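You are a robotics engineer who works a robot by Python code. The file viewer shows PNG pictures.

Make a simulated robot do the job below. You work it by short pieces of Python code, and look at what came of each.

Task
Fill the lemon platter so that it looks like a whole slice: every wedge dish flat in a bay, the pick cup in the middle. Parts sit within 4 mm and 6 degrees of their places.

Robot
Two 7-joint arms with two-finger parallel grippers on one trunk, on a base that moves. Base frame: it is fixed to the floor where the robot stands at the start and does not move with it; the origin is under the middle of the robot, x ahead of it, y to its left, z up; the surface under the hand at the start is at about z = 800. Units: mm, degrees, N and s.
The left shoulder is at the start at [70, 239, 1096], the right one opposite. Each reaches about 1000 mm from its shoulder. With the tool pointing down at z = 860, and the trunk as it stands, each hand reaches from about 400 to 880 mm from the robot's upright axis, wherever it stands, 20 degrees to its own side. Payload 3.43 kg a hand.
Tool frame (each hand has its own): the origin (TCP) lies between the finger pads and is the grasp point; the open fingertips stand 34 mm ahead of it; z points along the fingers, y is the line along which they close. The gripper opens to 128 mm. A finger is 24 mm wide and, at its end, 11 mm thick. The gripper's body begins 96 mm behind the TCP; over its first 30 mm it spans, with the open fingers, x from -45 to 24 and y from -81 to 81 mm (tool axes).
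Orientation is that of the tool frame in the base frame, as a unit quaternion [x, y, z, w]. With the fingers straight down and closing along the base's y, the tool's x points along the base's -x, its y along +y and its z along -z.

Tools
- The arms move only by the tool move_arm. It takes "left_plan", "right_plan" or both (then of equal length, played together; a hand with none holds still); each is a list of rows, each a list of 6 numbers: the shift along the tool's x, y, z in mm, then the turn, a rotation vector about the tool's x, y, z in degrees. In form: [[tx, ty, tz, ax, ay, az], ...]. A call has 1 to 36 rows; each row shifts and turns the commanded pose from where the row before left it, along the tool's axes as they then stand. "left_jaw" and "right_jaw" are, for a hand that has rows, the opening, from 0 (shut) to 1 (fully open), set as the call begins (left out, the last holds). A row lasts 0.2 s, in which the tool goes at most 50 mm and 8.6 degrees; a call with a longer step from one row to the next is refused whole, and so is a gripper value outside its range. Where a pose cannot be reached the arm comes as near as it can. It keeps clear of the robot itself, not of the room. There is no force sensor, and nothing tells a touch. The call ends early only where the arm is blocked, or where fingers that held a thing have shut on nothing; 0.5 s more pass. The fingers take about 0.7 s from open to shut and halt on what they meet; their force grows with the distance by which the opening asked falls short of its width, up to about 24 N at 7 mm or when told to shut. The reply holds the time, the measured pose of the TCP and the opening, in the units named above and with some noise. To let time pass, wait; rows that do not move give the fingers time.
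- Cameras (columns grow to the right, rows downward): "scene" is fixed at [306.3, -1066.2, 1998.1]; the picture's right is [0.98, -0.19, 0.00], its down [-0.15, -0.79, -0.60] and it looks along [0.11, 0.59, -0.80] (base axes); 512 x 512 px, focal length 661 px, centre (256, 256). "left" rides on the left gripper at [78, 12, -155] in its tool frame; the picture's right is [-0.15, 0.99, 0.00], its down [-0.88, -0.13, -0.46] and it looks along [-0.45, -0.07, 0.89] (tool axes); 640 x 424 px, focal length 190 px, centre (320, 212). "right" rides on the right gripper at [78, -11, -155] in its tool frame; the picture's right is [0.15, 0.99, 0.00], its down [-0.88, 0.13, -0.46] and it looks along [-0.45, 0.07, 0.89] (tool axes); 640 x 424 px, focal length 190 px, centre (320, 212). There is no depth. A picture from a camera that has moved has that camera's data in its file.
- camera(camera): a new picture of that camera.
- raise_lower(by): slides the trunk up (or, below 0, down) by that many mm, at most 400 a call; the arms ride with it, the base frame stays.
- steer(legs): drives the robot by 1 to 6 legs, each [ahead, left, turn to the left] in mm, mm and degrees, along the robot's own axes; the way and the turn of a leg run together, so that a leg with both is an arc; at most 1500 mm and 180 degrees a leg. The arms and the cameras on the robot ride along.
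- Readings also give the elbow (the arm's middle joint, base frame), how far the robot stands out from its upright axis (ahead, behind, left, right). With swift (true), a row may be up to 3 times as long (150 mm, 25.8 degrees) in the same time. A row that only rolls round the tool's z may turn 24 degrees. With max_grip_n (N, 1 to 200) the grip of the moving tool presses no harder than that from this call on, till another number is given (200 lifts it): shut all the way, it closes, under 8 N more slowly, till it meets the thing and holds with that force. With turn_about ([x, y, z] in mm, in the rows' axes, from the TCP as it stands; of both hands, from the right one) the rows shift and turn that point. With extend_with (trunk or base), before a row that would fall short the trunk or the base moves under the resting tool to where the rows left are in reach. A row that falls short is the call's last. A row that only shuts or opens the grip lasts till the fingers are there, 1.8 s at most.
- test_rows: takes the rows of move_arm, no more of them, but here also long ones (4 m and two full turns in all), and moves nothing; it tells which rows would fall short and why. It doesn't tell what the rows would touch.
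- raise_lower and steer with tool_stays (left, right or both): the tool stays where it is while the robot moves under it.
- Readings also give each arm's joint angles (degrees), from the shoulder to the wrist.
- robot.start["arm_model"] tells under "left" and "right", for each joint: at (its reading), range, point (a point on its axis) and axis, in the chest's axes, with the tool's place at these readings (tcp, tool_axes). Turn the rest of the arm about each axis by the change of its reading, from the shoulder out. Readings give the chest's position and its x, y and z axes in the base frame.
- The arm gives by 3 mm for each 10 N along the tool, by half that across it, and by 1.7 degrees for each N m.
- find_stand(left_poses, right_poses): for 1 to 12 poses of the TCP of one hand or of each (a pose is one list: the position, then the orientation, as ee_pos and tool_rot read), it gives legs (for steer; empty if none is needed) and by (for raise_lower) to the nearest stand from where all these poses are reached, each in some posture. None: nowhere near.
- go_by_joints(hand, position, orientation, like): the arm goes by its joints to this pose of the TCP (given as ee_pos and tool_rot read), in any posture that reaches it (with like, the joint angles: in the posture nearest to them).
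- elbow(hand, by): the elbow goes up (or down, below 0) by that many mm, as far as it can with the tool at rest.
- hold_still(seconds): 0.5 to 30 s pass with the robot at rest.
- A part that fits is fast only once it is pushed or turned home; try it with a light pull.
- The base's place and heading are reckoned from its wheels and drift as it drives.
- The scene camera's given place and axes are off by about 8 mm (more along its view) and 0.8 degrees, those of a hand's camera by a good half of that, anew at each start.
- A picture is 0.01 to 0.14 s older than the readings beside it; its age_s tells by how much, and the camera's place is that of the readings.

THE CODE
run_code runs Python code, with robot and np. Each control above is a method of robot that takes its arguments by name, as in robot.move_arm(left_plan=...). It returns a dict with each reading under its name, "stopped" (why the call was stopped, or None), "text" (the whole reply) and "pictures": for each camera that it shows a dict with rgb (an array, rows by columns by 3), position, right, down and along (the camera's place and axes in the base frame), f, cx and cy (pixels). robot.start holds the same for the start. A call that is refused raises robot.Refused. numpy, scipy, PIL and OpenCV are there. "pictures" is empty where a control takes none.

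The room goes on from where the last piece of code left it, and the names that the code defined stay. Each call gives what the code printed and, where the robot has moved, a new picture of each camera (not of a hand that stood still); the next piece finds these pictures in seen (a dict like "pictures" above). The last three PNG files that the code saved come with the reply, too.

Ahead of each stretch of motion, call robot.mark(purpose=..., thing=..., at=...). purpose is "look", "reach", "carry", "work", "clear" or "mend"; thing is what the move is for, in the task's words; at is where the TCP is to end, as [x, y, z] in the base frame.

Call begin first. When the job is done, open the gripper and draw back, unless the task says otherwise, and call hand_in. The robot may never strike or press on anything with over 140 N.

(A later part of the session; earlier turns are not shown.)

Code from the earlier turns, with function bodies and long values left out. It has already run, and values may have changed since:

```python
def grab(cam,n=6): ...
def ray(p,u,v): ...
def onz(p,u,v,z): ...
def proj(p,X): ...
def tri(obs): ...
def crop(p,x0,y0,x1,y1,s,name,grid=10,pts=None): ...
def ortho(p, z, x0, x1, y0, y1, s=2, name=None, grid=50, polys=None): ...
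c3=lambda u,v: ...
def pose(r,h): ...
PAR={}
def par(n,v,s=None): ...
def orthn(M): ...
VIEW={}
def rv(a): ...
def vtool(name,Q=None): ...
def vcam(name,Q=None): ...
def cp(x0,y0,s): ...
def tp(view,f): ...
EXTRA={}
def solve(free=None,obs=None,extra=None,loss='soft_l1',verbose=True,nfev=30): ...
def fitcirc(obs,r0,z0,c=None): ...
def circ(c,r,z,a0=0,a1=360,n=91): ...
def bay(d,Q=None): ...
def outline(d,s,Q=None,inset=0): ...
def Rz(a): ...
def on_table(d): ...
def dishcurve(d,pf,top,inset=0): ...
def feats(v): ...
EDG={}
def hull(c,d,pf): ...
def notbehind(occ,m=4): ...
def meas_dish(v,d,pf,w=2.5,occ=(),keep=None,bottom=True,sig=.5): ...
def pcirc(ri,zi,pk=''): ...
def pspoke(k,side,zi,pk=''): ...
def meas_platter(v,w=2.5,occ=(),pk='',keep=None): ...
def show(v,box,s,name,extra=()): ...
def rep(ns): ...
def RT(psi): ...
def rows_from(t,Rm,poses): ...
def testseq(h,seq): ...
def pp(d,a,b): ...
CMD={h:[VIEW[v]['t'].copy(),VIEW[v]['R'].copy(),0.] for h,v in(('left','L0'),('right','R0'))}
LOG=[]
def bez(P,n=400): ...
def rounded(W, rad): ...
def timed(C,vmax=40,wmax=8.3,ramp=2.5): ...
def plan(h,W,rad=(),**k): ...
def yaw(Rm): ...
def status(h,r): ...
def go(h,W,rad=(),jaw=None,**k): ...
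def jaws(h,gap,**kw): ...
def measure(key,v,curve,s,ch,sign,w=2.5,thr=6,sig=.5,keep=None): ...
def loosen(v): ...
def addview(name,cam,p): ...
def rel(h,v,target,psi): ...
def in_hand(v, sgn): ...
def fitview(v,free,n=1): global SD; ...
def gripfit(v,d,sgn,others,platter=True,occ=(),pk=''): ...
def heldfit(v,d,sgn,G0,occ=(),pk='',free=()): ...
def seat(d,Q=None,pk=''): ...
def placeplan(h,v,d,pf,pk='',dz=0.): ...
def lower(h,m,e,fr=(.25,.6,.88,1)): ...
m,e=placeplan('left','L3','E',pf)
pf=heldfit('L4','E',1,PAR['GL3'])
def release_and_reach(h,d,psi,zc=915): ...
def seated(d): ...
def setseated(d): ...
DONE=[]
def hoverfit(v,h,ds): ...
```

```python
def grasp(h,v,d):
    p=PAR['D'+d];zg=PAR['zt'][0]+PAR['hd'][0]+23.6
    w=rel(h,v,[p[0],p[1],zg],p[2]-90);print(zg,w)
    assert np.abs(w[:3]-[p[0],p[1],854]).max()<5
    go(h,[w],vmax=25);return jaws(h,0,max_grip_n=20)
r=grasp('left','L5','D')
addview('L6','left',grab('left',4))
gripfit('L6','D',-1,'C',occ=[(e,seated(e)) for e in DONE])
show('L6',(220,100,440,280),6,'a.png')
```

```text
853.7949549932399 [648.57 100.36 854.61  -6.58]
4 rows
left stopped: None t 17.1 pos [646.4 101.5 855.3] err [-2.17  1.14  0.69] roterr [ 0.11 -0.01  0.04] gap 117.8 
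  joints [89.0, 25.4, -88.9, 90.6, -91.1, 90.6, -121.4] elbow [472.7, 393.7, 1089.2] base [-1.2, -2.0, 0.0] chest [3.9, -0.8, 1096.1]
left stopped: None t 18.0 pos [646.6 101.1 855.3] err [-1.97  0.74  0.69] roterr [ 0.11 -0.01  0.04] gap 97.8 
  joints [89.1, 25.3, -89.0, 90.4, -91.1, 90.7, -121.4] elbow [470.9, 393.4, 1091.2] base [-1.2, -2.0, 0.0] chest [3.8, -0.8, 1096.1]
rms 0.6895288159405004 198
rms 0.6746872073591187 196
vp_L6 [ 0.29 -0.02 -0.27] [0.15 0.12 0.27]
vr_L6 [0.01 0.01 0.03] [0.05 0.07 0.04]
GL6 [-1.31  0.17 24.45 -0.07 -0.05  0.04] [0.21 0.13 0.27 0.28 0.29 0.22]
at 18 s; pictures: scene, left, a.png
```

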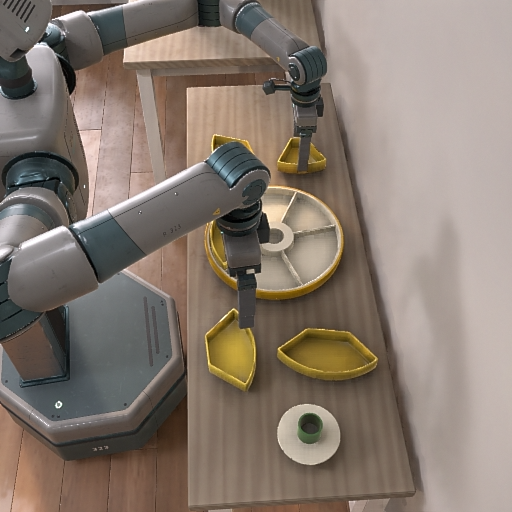

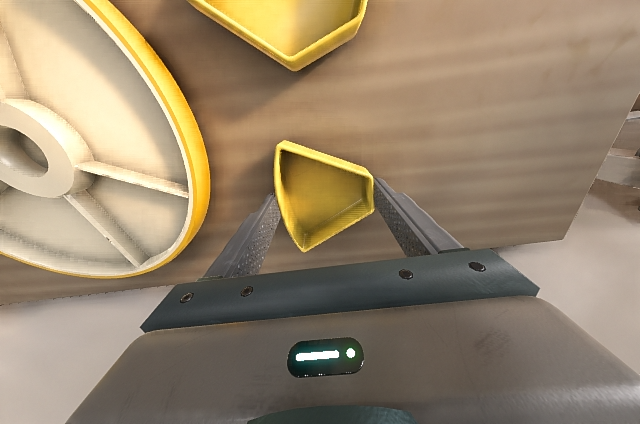

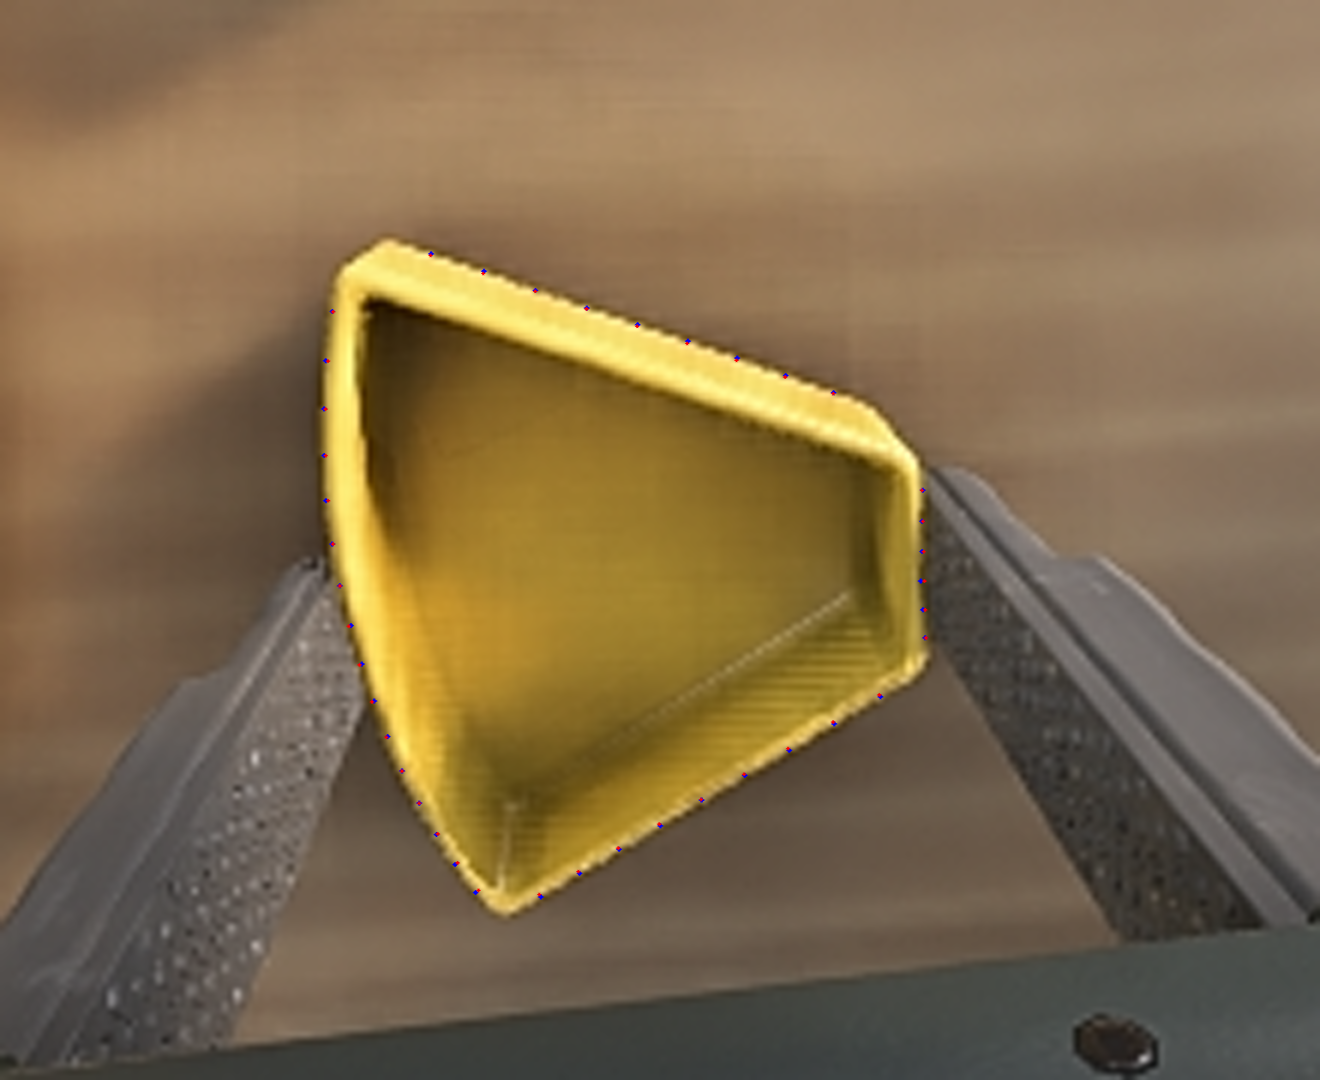

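```python
def carry(h,d,G,psi0,zb=837,zc=925,**k):
    q,a=seat(d);psi=psi0+(a-90+G[5]-psi0+90)%180-90
    off=RT(psi)@np.r_[G[:2],0];q=q-off[:2];zo=PAR['hd'][0]+G[2]
    robot.mark(purpose='carry',thing='wedge dish',at=[q[0],q[1],812.5+zo])
    t,_,ps=CMD[h]
    return go(h,[[t[0],t[1],zc,ps],[q[0],q[1],zc,psi],[q[0],q[1],zb+zo,psi]],[(40,50),(50,zc-zo-848)],**k)
def heldfit(v,d,sgn,G0,pk='',free=(),tilt=.4):
    occ=[(e,seated(e)) for e in DONE]
    par('G'+v,G0,[.4,.3,.4,.2,tilt,.5]);pf=in_hand(v,sgn)
    def notrim(X,c):
        o=c['position'];Y=o+(X-o)*((828-o[2])/(X[:,2]-o[2]))[:,None]
        rr=np.linalg.norm(Y[:,:2]-PAR['pc'],axis=1);return (rr<146)|(rr>166)
    for it in range(2):
        meas_dish(v,d,pf,w=2.5-it*.5,occ=occ,keep=notrim)
        meas_platter(v,w=3.5-it*1.5,occ=[(d,pf)]+list(occ),pk=pk)
        fitview(v,['G'+v]+list(free))
    print(VIEW[v]['t'],'true-cmd',vtool(v)[0]-CMD[VIEW[v]['cam']][0]);rep(['vp_'+v,'vr_'+v,'G'+v]);return pf
r=carry('left','D',PAR['GL6'],120)
addview('L7','left',grab('left',4))
pf=heldfit('L7','D',-1,PAR['GL6']);SD=solve(nfev=4);rep(['mp_left','mr_left','vp_L7','vr_L7','GL6','GL7','pc','spk','pz','zt'])
m,e=placeplan('left','L7','D',pf);print(m,e)
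show('L7',(230,0,580,300),5,'a.png')
```

```text
20 rows
left stopped: None t 22.4 pos [ 611.2 -108.2  892.5] err [-0.69  0.43  1.35] roterr [ 0.    0.   -0.12] gap 97.5 
  joints [94.4, 1.0, -90.9, 77.8, -85.9, 89.9, 17.0] elbow [499.6, 211.9, 1126.9] base [-1.2, -2.0, 0.0] chest [2.6, -1.0, 1095.1]
rms 1.11328573623255 133
rms 0.9190836520711879 131
[ 612.2  -107.58  891.7 ] true-cmd [-0.03  0.46  1.18]
vp_L7 [-0.34 -0.59  0.63] [0.21 0.21 0.28]
vr_L7 [-0.01  0.11 -0.17] [0.08 0.1  0.07]
GL7 [-1.16 -0.4  24.58 -0.05 -0.02  0.34] [0.22 0.17 0.33 0.19 0.37 0.26]
rms 0.6258074903596986 2657
mp_left [-1.66 -4.55  2.37] [0.3  0.22 0.41]
mr_left [ 0.08 -0.29  0.26] [0.06 0.06 0.07]
vp_L7 [-0.22 -0.47  0.52] [0.44 0.43 0.42]
vr_L7 [ 0.01  0.09 -0.14] [0.09 0.11 0.09]
GL6 [-1.33  0.27 24.45 -0.06 -0.04  0.  ] [0.31 0.19 0.47 0.28 0.29 0.24]
GL7 [-1.18 -0.31 24.56 -0.05 -0.03  0.29] [0.26 0.2  0.35 0.2  0.37 0.28]
pc [ 528.34 -156.22] [0.36 0.35]
spk [-148.7   149.41   57.45    3.46  -76.53] [0.16 0.16 0.1  0.11 0.09]
pz [10.86 27.24 28.34  3.65] [0.26 0.25 0.22 0.26]
zt [800.48] [0.55]
dish at [ 611.83 -106.81  837.84] tilt [-0.17 -0.06] shift [ -0.74  -0.74 -26.5 ] turn 0.29
[ 611.15 -109.37  886.31  120.83] [ 611.15 -109.37  864.65  120.83]
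at 22 s; pictures: scene, left, a.png
```

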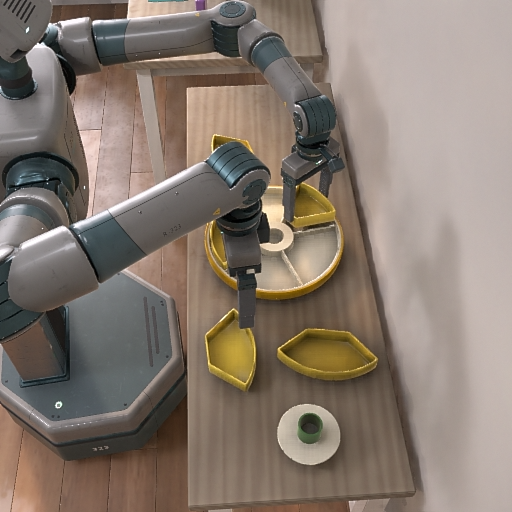

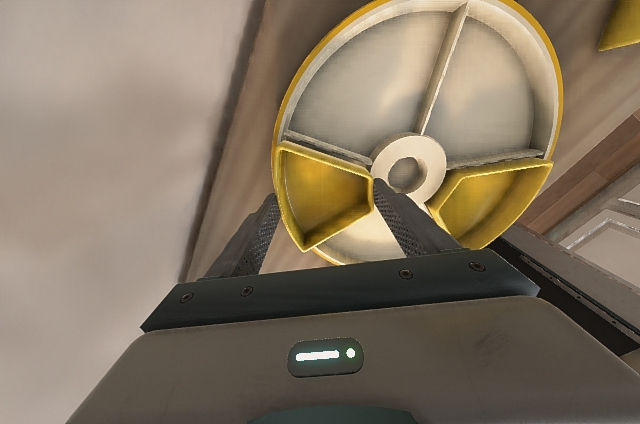

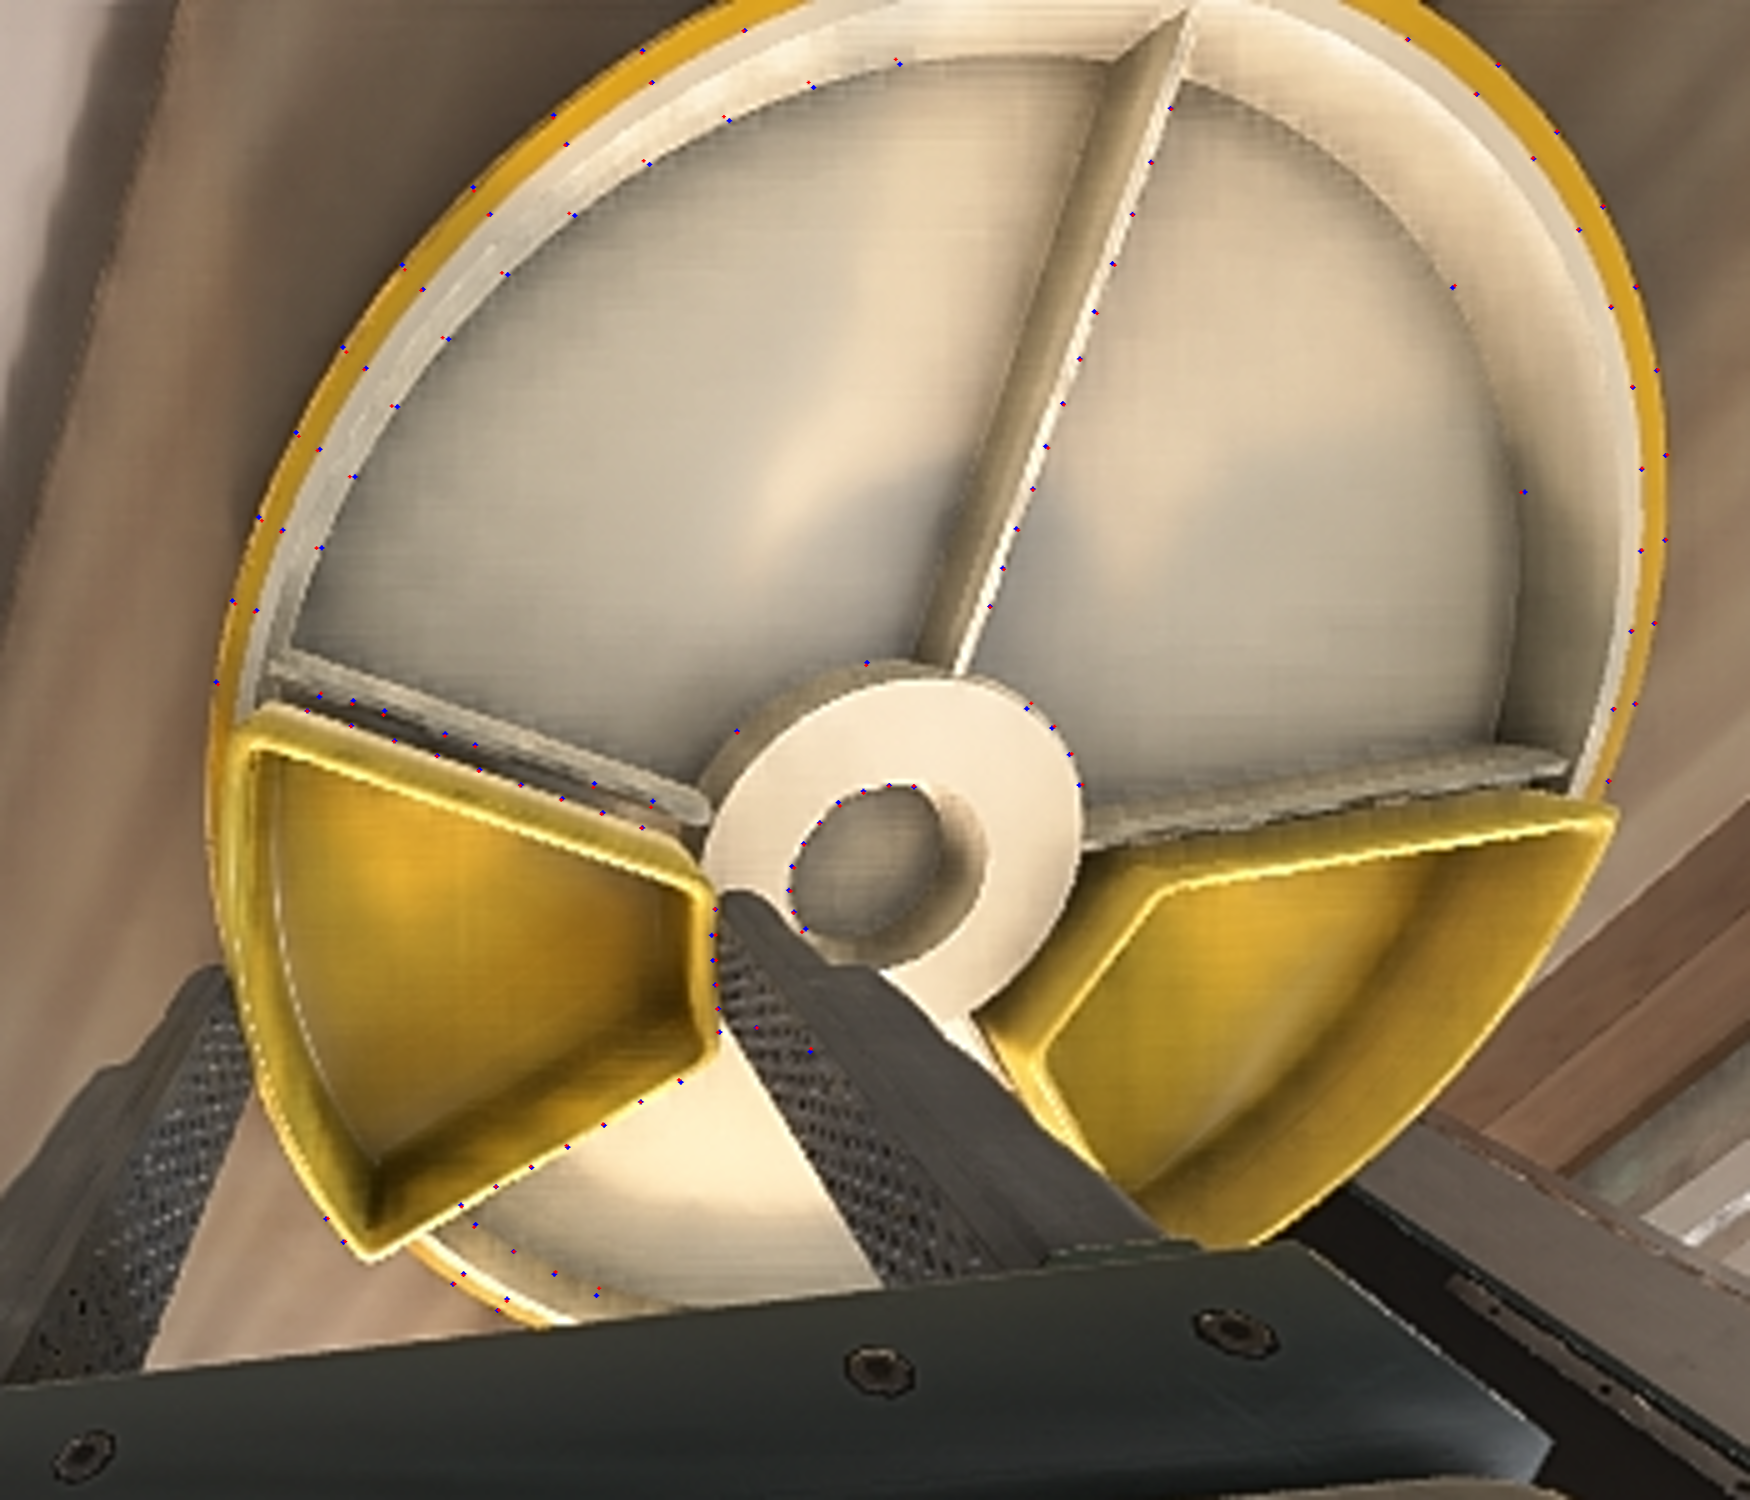

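```python
c=vcam('L7');f=cp(230,0,5)
for k,s_,uv in((0,0,f(1040,1055)),(1,1,f(1160,888)),(2,2,f(1610,821))):
    print(k,proj(c,dishcurve('E',seated('E'),1,1.5)(PAR,np.array([s_])))[0],uv)
ob=[('L7',(lambda Q,s_=s_:dishcurve('E',seated('E'),1,1.5)(Q,np.array([s_]))[0]),uv,.5) for s_,uv in((0,f(1040,1055)),(1,f(1160,888)),(2,f(1610,821)))]
meas_dish('L7','E',seated('E'),w=2.5,bottom=False)
SD=solve(free=['ZE'],obs=ob,extra=[EXTRA[('L7','E','t')]]);rep(['ZE']);print(seat('E'))
H=PAR['pc']
print(fitcirc([(c,f(*q)) for q in[(1520,600),(1450,285),(1300,135),(1000,55),(650,162),(322,548)]]+[(vcam('L4'),cp(70,0,5)(*q)) for q in[(192,700),(260,440),(700,204),(1100,310),(450,1230)]],147,811))
```

```text
0 [435.27 210.02] [437.6 210.6]
1 [460.79 175.87] [461.6 177.2]
2 [549.92 161.74] [551.6 163.8]
rms 0.5642106808947838 22
ZE [ 429.17 -156.2   180.16   -0.21    0.11    0.45] [1.49 0.38 0.46 1.29 0.42 0.45]
(array([ 432.34, -156.81]), np.float64(180.35555515828875))
(array([146.36, 810.52]), array([ 0.9,  0.7, -0. , -0.1,  0. , -0.4, -0. ,  0.7,  0. , -0.4, -1.2]))
at 22 s; pictures: none, as the robot has not moved
```

```python
e[:2]+=[.2,.2];m[:2]+=[.2,.2];e[3]-=.15;m[3]-=.15
r=lower('left',m,e)
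addview('L8','left',grab('left',4))
pf=heldfit('L8','D',-1,PAR['GL6']);placeplan('left','L8','D',pf)
SL=np.linspace(0,3.999,200)
show('L8',(240,0,600,300),5,'a.png',extra=[dishcurve('E',seated('E'),1)(PAR,SL)])
```

```text
left stopped: None t 23.8 pos [ 609.8 -107.4  868.3] err [-1.55  1.77  3.65] roterr [-0.1   0.06 -0.11] gap 97.5 
  joints [92.5, 1.0, -92.0, 77.9, -87.2, 88.4, 17.4] elbow [498.0, 210.0, 1115.2] base [-1.2, -2.0, 0.0] chest [2.7, -2.2, 1096.2]
rms 0.9927666489024889 128
rms 0.9067659526911596 122
[ 609.62 -108.71  867.51] true-cmd [-0.41  0.2   3.63]
vp_L8 [ 1.32 -0.26  0.77] [0.19 0.24 0.27]
vr_L8 [ 0.1   0.03 -0.06] [0.08 0.1  0.09]
GL8 [-1.65 -0.43 24.74 -0.   -0.11  0.13] [0.24 0.18 0.35 0.2  0.37 0.3 ]
dish at [ 610.44 -107.37  813.72] tilt [ 0.06 -0.01] shift [ 0.65 -0.18 -2.38] turn -0.07
at 24 s; pictures: scene, left, a.png
```

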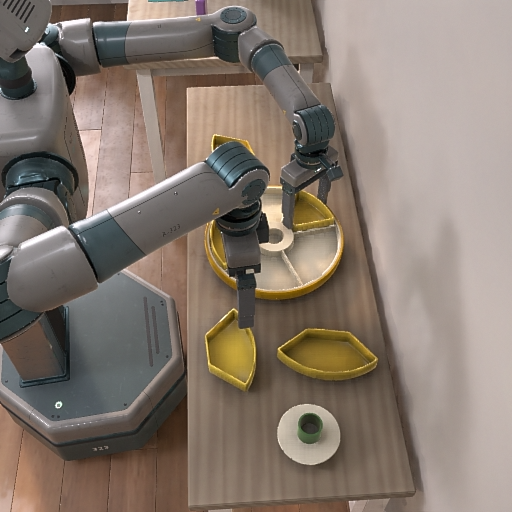

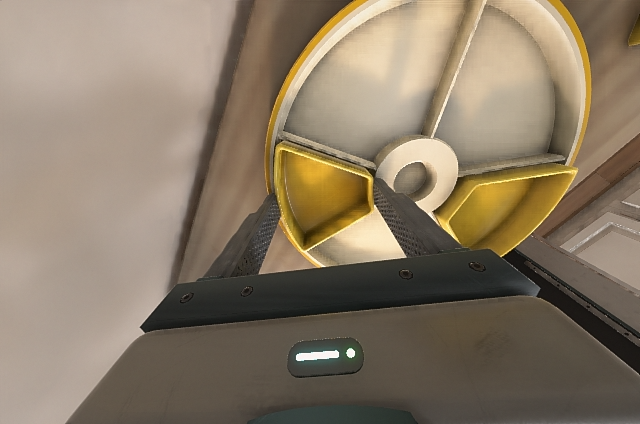

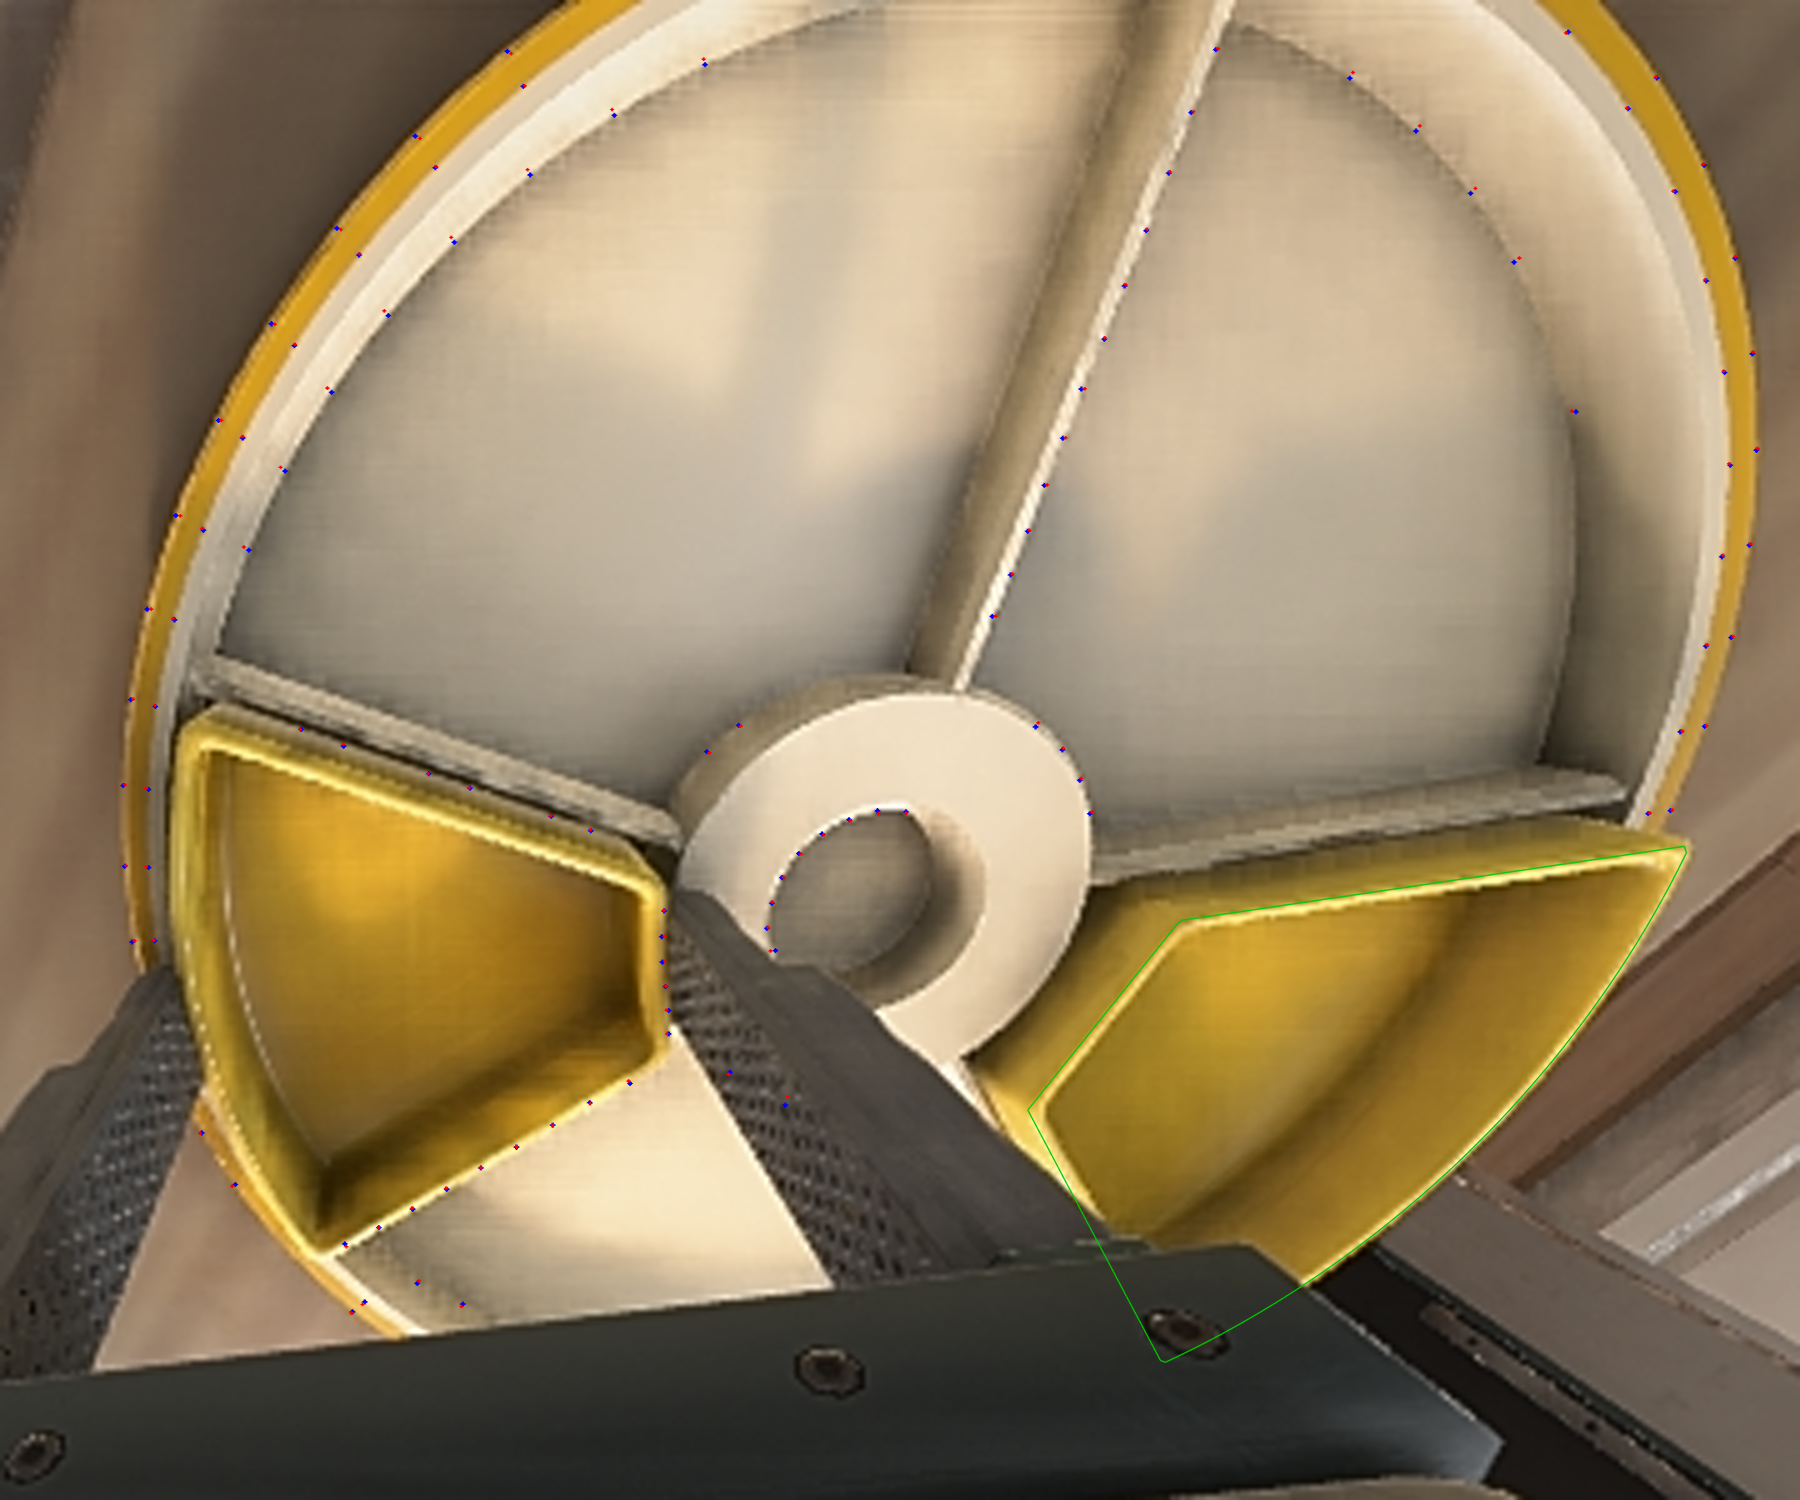

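```python
DZ=2.3
def setseated(d):
    q,a=seat(d);par('Z'+d,[*q,a,DZ,0,0],[3,3,3,1.5,1,1])
    if d not in DONE:DONE.append(d)
EXTRA.pop(('L7','E','t'));EDG.pop(('L7','E','t'));setseated('E')
r=release_and_reach('left','C',100);setseated('D')
hoverfit('L9','left','C')
SD=solve(nfev=4);rep(['mp_left','mr_left','vp_L9','vr_L9','zt','DC','pc','spk']);print(vtool('L9')[0]-CMD['left'][0])
show('L9',(0,0,640,300),3,'a.png',extra=[dishcurve(d,seated(d),1)(PAR,SL) for d in 'D'])
```

```text
left stopped: None t 24.4 pos [ 610.1 -108.4  866.7] err [-1.25  0.77  2.05] roterr [ 0.06  0.1  -0.17] gap 117.7 
  joints [92.4, 1.1, -92.1, 78.2, -87.4, 88.2, 17.6] elbow [498.4, 215.3, 1112.0] base [-1.2, -2.0, 0.0] chest [3.2, -2.5, 1095.0]
12 rows
left stopped: None t 27.4 pos [478.3 121.8 882.8] err [-1.43 -1.17  0.8 ] roterr [0.   0.   0.36] gap 117.4 
  joints [93.4, 35.2, -89.8, 124.5, -86.5, 90.1, 9.8] elbow [437.5, 458.7, 1118.1] base [-1.2, -2.0, 0.0] chest [3.9, -0.5, 1094.1]
rms 0.714908921417685 79
rms 0.612677382813546 78
[478.43 122.1  881.51]
vp_L9 [ 0.7  -0.3  -0.58] [0.19 0.22 0.26]
vr_L9 [ 0.05 -0.07  0.08] [0.14 0.14 0.05]
rms 0.6329301564580457 2863
mp_left [-1.51 -4.5   2.07] [0.29 0.21 0.4 ]
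mr_left [ 0.1  -0.29  0.24] [0.06 0.06 0.06]
vp_L9 [ 0.42 -0.02 -0.54] [0.4  0.4  0.39]
vr_L9 [ 0.04 -0.06  0.07] [0.14 0.14 0.07]
zt [800.58] [0.52]
DC [ 479.37  123.06 -169.91] [0.36 0.36 0.11]
pc [ 528.07 -156.24] [0.33 0.33]
spk [-148.67  149.44   57.47    3.48  -76.5 ] [0.16 0.16 0.1  0.1  0.09]
[-0.89 -0.89 -1.03]
at 27 s; pictures: scene, left, a.png
```

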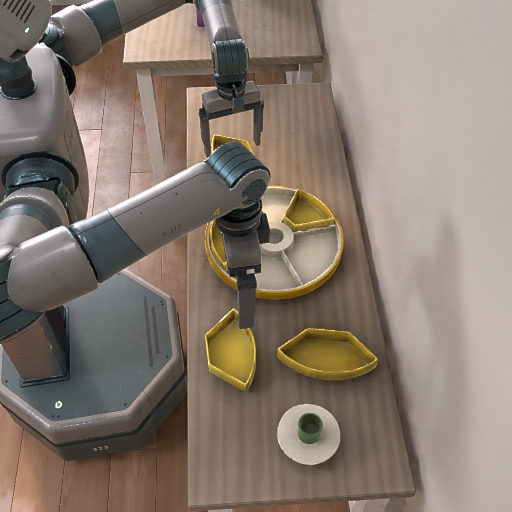

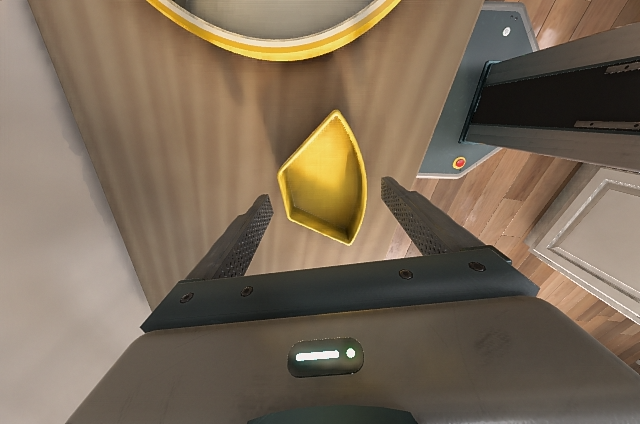

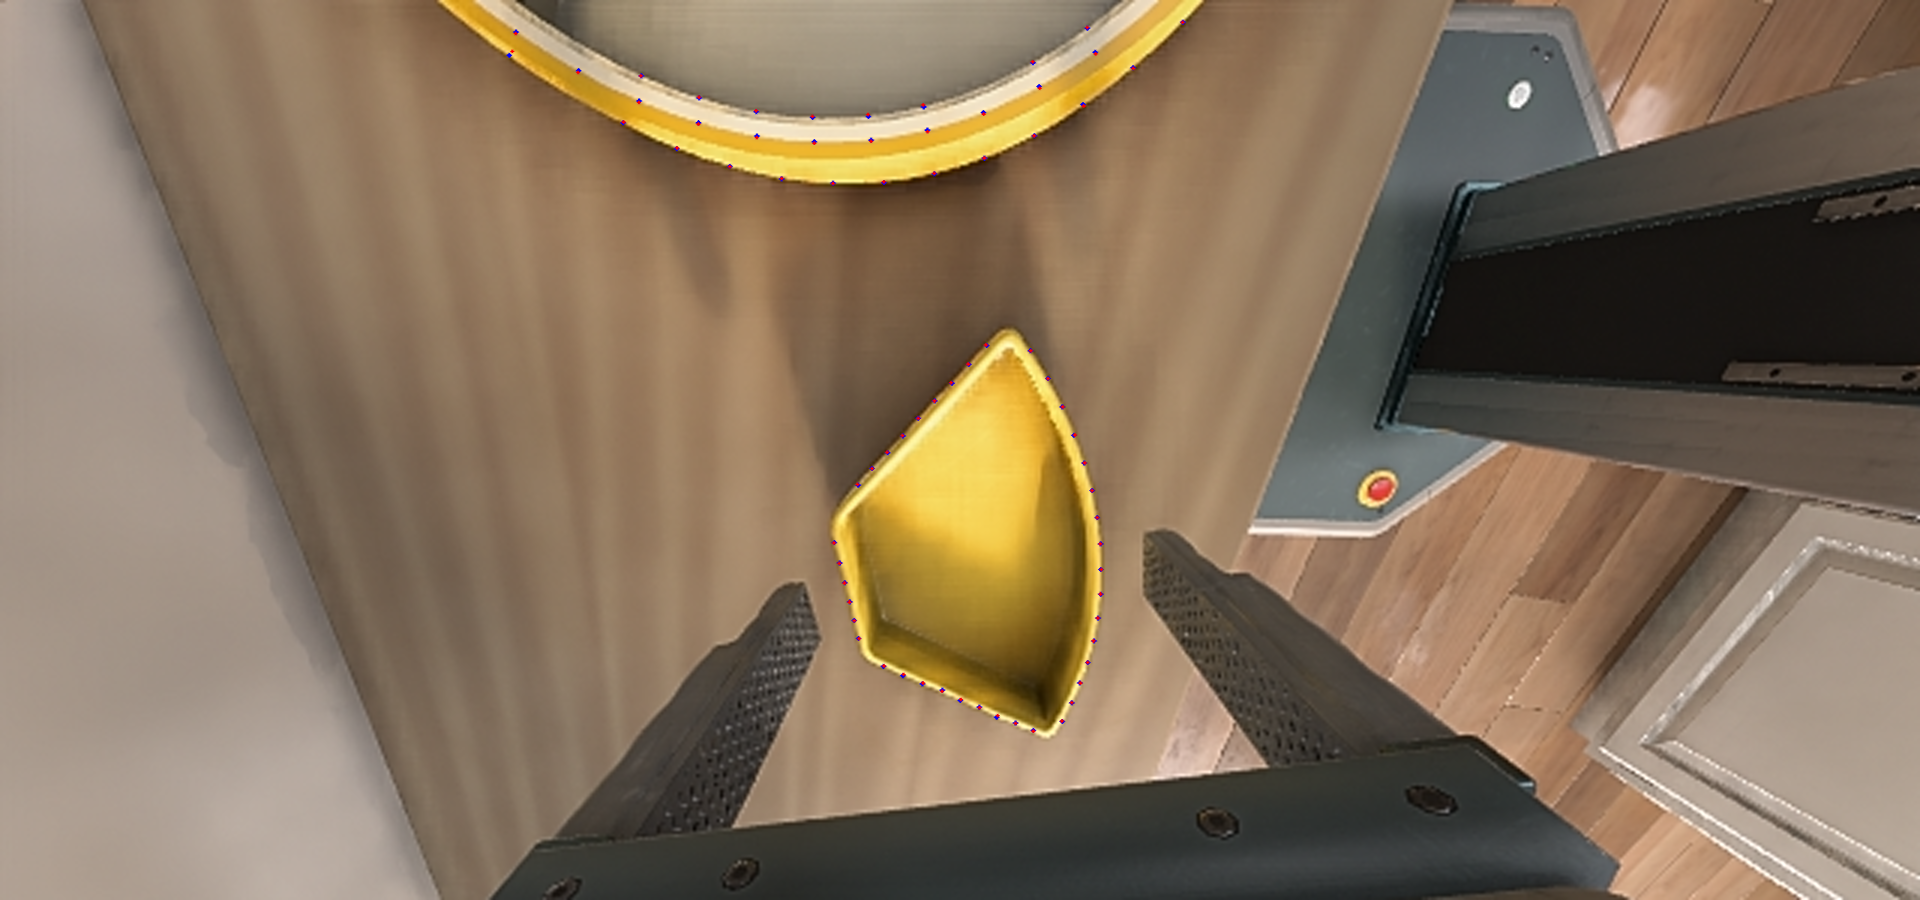

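```python
r=grasp('left','L9','C')
assert 95<r['left_finger_gap']<100
addview('L10','left',grab('left',4))
gripfit('L10','C',1,'',occ=[(e,seated(e)) for e in DONE])
G=PAR['GL10'];assert abs(G[0])<3 and 22<G[2]<26
def carry(h,d,G,psi0,zb=840,zc=930,**k):
    q,a=seat(d);psi=psi0+(a-90+G[5]-psi0+90)%180-90
    off=RT(psi)@np.r_[G[:2],0];q=q-off[:2];zo=PAR['hd'][0]+G[2]
    robot.mark(purpose='carry',thing='wedge dish',at=[q[0],q[1],813.5+zo])
    t,_,ps=CMD[h]
    return go(h,[[t[0],t[1],zc,ps],[q[0],q[1],zc,psi],[q[0],q[1],zb+zo,psi]],[(40,50),(50,zc-zo-853)],**k)
r=carry('left','C',G,157)
addview('L11','left',grab('left',4))
pf=heldfit('L11','C',1,PAR['GL10']);SD=solve(nfev=4);rep(['mp_left','mr_left','vp_L11','vr_L11','GL10','GL11','pc','spk','pz','zt'])
m,e=placeplan('left','L11','C',pf,dz=813.2-PAR['zt'][0]-PAR['pz'][0]);print(m,e)
show('L11',(80,0,440,300),5,'a.png',extra=[dishcurve(d,seated(d),1)(PAR,SL) for d in DONE])
```

```text
854.2050922244515 [480.26 123.95 855.23  99.87]
4 rows
left stopped: None t 28.5 pos [479.3 124.8 856.2] err [-0.96  0.85  0.97] roterr [ 0.06  0.25 -0.06] gap 117.4 
  joints [90.9, 35.4, -91.2, 124.5, -89.8, 89.1, 8.9] elbow [436.7, 462.6, 1101.8] base [-1.2, -2.0, 0.0] chest [3.9, -0.5, 1094.1]
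left stopped: None t 29.4 pos [479.2 124.4 856.2] err [-1.06  0.45  0.97] roterr [ 0.09 -0.07 -0.06] gap 97.9 
  joints [90.9, 35.4, -91.2, 124.6, -90.1, 89.0, 9.1] elbow [436.7, 462.6, 1101.8] base [-1.2, -2.0, 0.0] chest [3.7, -0.6, 1094.1]
rms 0.5130035377626355 72
rms 0.528887186736179 80
vp_L10 [ 0.36 -1.05  0.52] [0.59 0.23 0.38]
vr_L10 [-0.    0.06 -0.02] [0.15 0.14 0.12]
GL10 [ 0.26  0.07 25.74  0.05 -0.02 -0.11] [0.23 0.13 0.3  0.29 0.29 0.18]
15 rows
left stopped: None t 33.0 pos [ 490.  -245.   894.6] err [-0.98 -0.29 -1.16] roterr [ 0.09 -0.13 -0.37] gap 97.8 
  joints [97.7, -15.4, -92.8, 78.2, -82.0, 86.7, 70.1] elbow [470.5, 95.9, 1148.2] base [-1.2, -2.0, 0.0] chest [3.3, -3.0, 1095.7]
rms 1.0531197868994446 122
rms 0.8320018300353043 118
[ 488.25 -246.68  895.19] true-cmd [-2.56 -0.67 -0.76]
vp_L11 [ 0.16  1.3  -0.18] [0.2  0.23 0.39]
vr_L11 [0.09 0.32 0.4 ] [0.1 0.1 0.1]
GL11 [ 0.37  0.09 25.74  0.06  0.02 -0.15] [0.27 0.2  0.36 0.2  0.36 0.26]
rms 0.6373971265014425 3061
mp_left [-1.6  -4.49  1.88] [0.27 0.2  0.38]
mr_left [ 0.15 -0.3   0.25] [0.06 0.05 0.06]
vp_L11 [ 0.27  1.15 -0.28] [0.42 0.41 0.45]
vr_L11 [0.07 0.26 0.32] [0.11 0.11 0.11]
GL10 [ 0.27  0.07 25.8   0.05 -0.01 -0.09] [0.3  0.18 0.46 0.29 0.29 0.19]
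GL11 [ 0.37  0.08 25.74  0.06  0.03 -0.13] [0.29 0.21 0.36 0.2  0.36 0.28]
pc [ 527.98 -156.37] [0.3 0.3]
spk [-148.67  149.37   57.51    3.48  -76.44] [0.16 0.16 0.09 0.1  0.08]
pz [10.69 27.23 28.39  3.79] [0.25 0.24 0.21 0.26]
zt [800.51] [0.49]
dish at [ 489.15 -245.71  839.16] tilt [-0.35 -0.06] shift [  2.01   0.68 -25.96] turn 0.57
[ 492.99 -244.03  889.61  157.87] [ 492.99 -244.03  869.81  157.87]
at 33 s; pictures: scene, left, a.png
```

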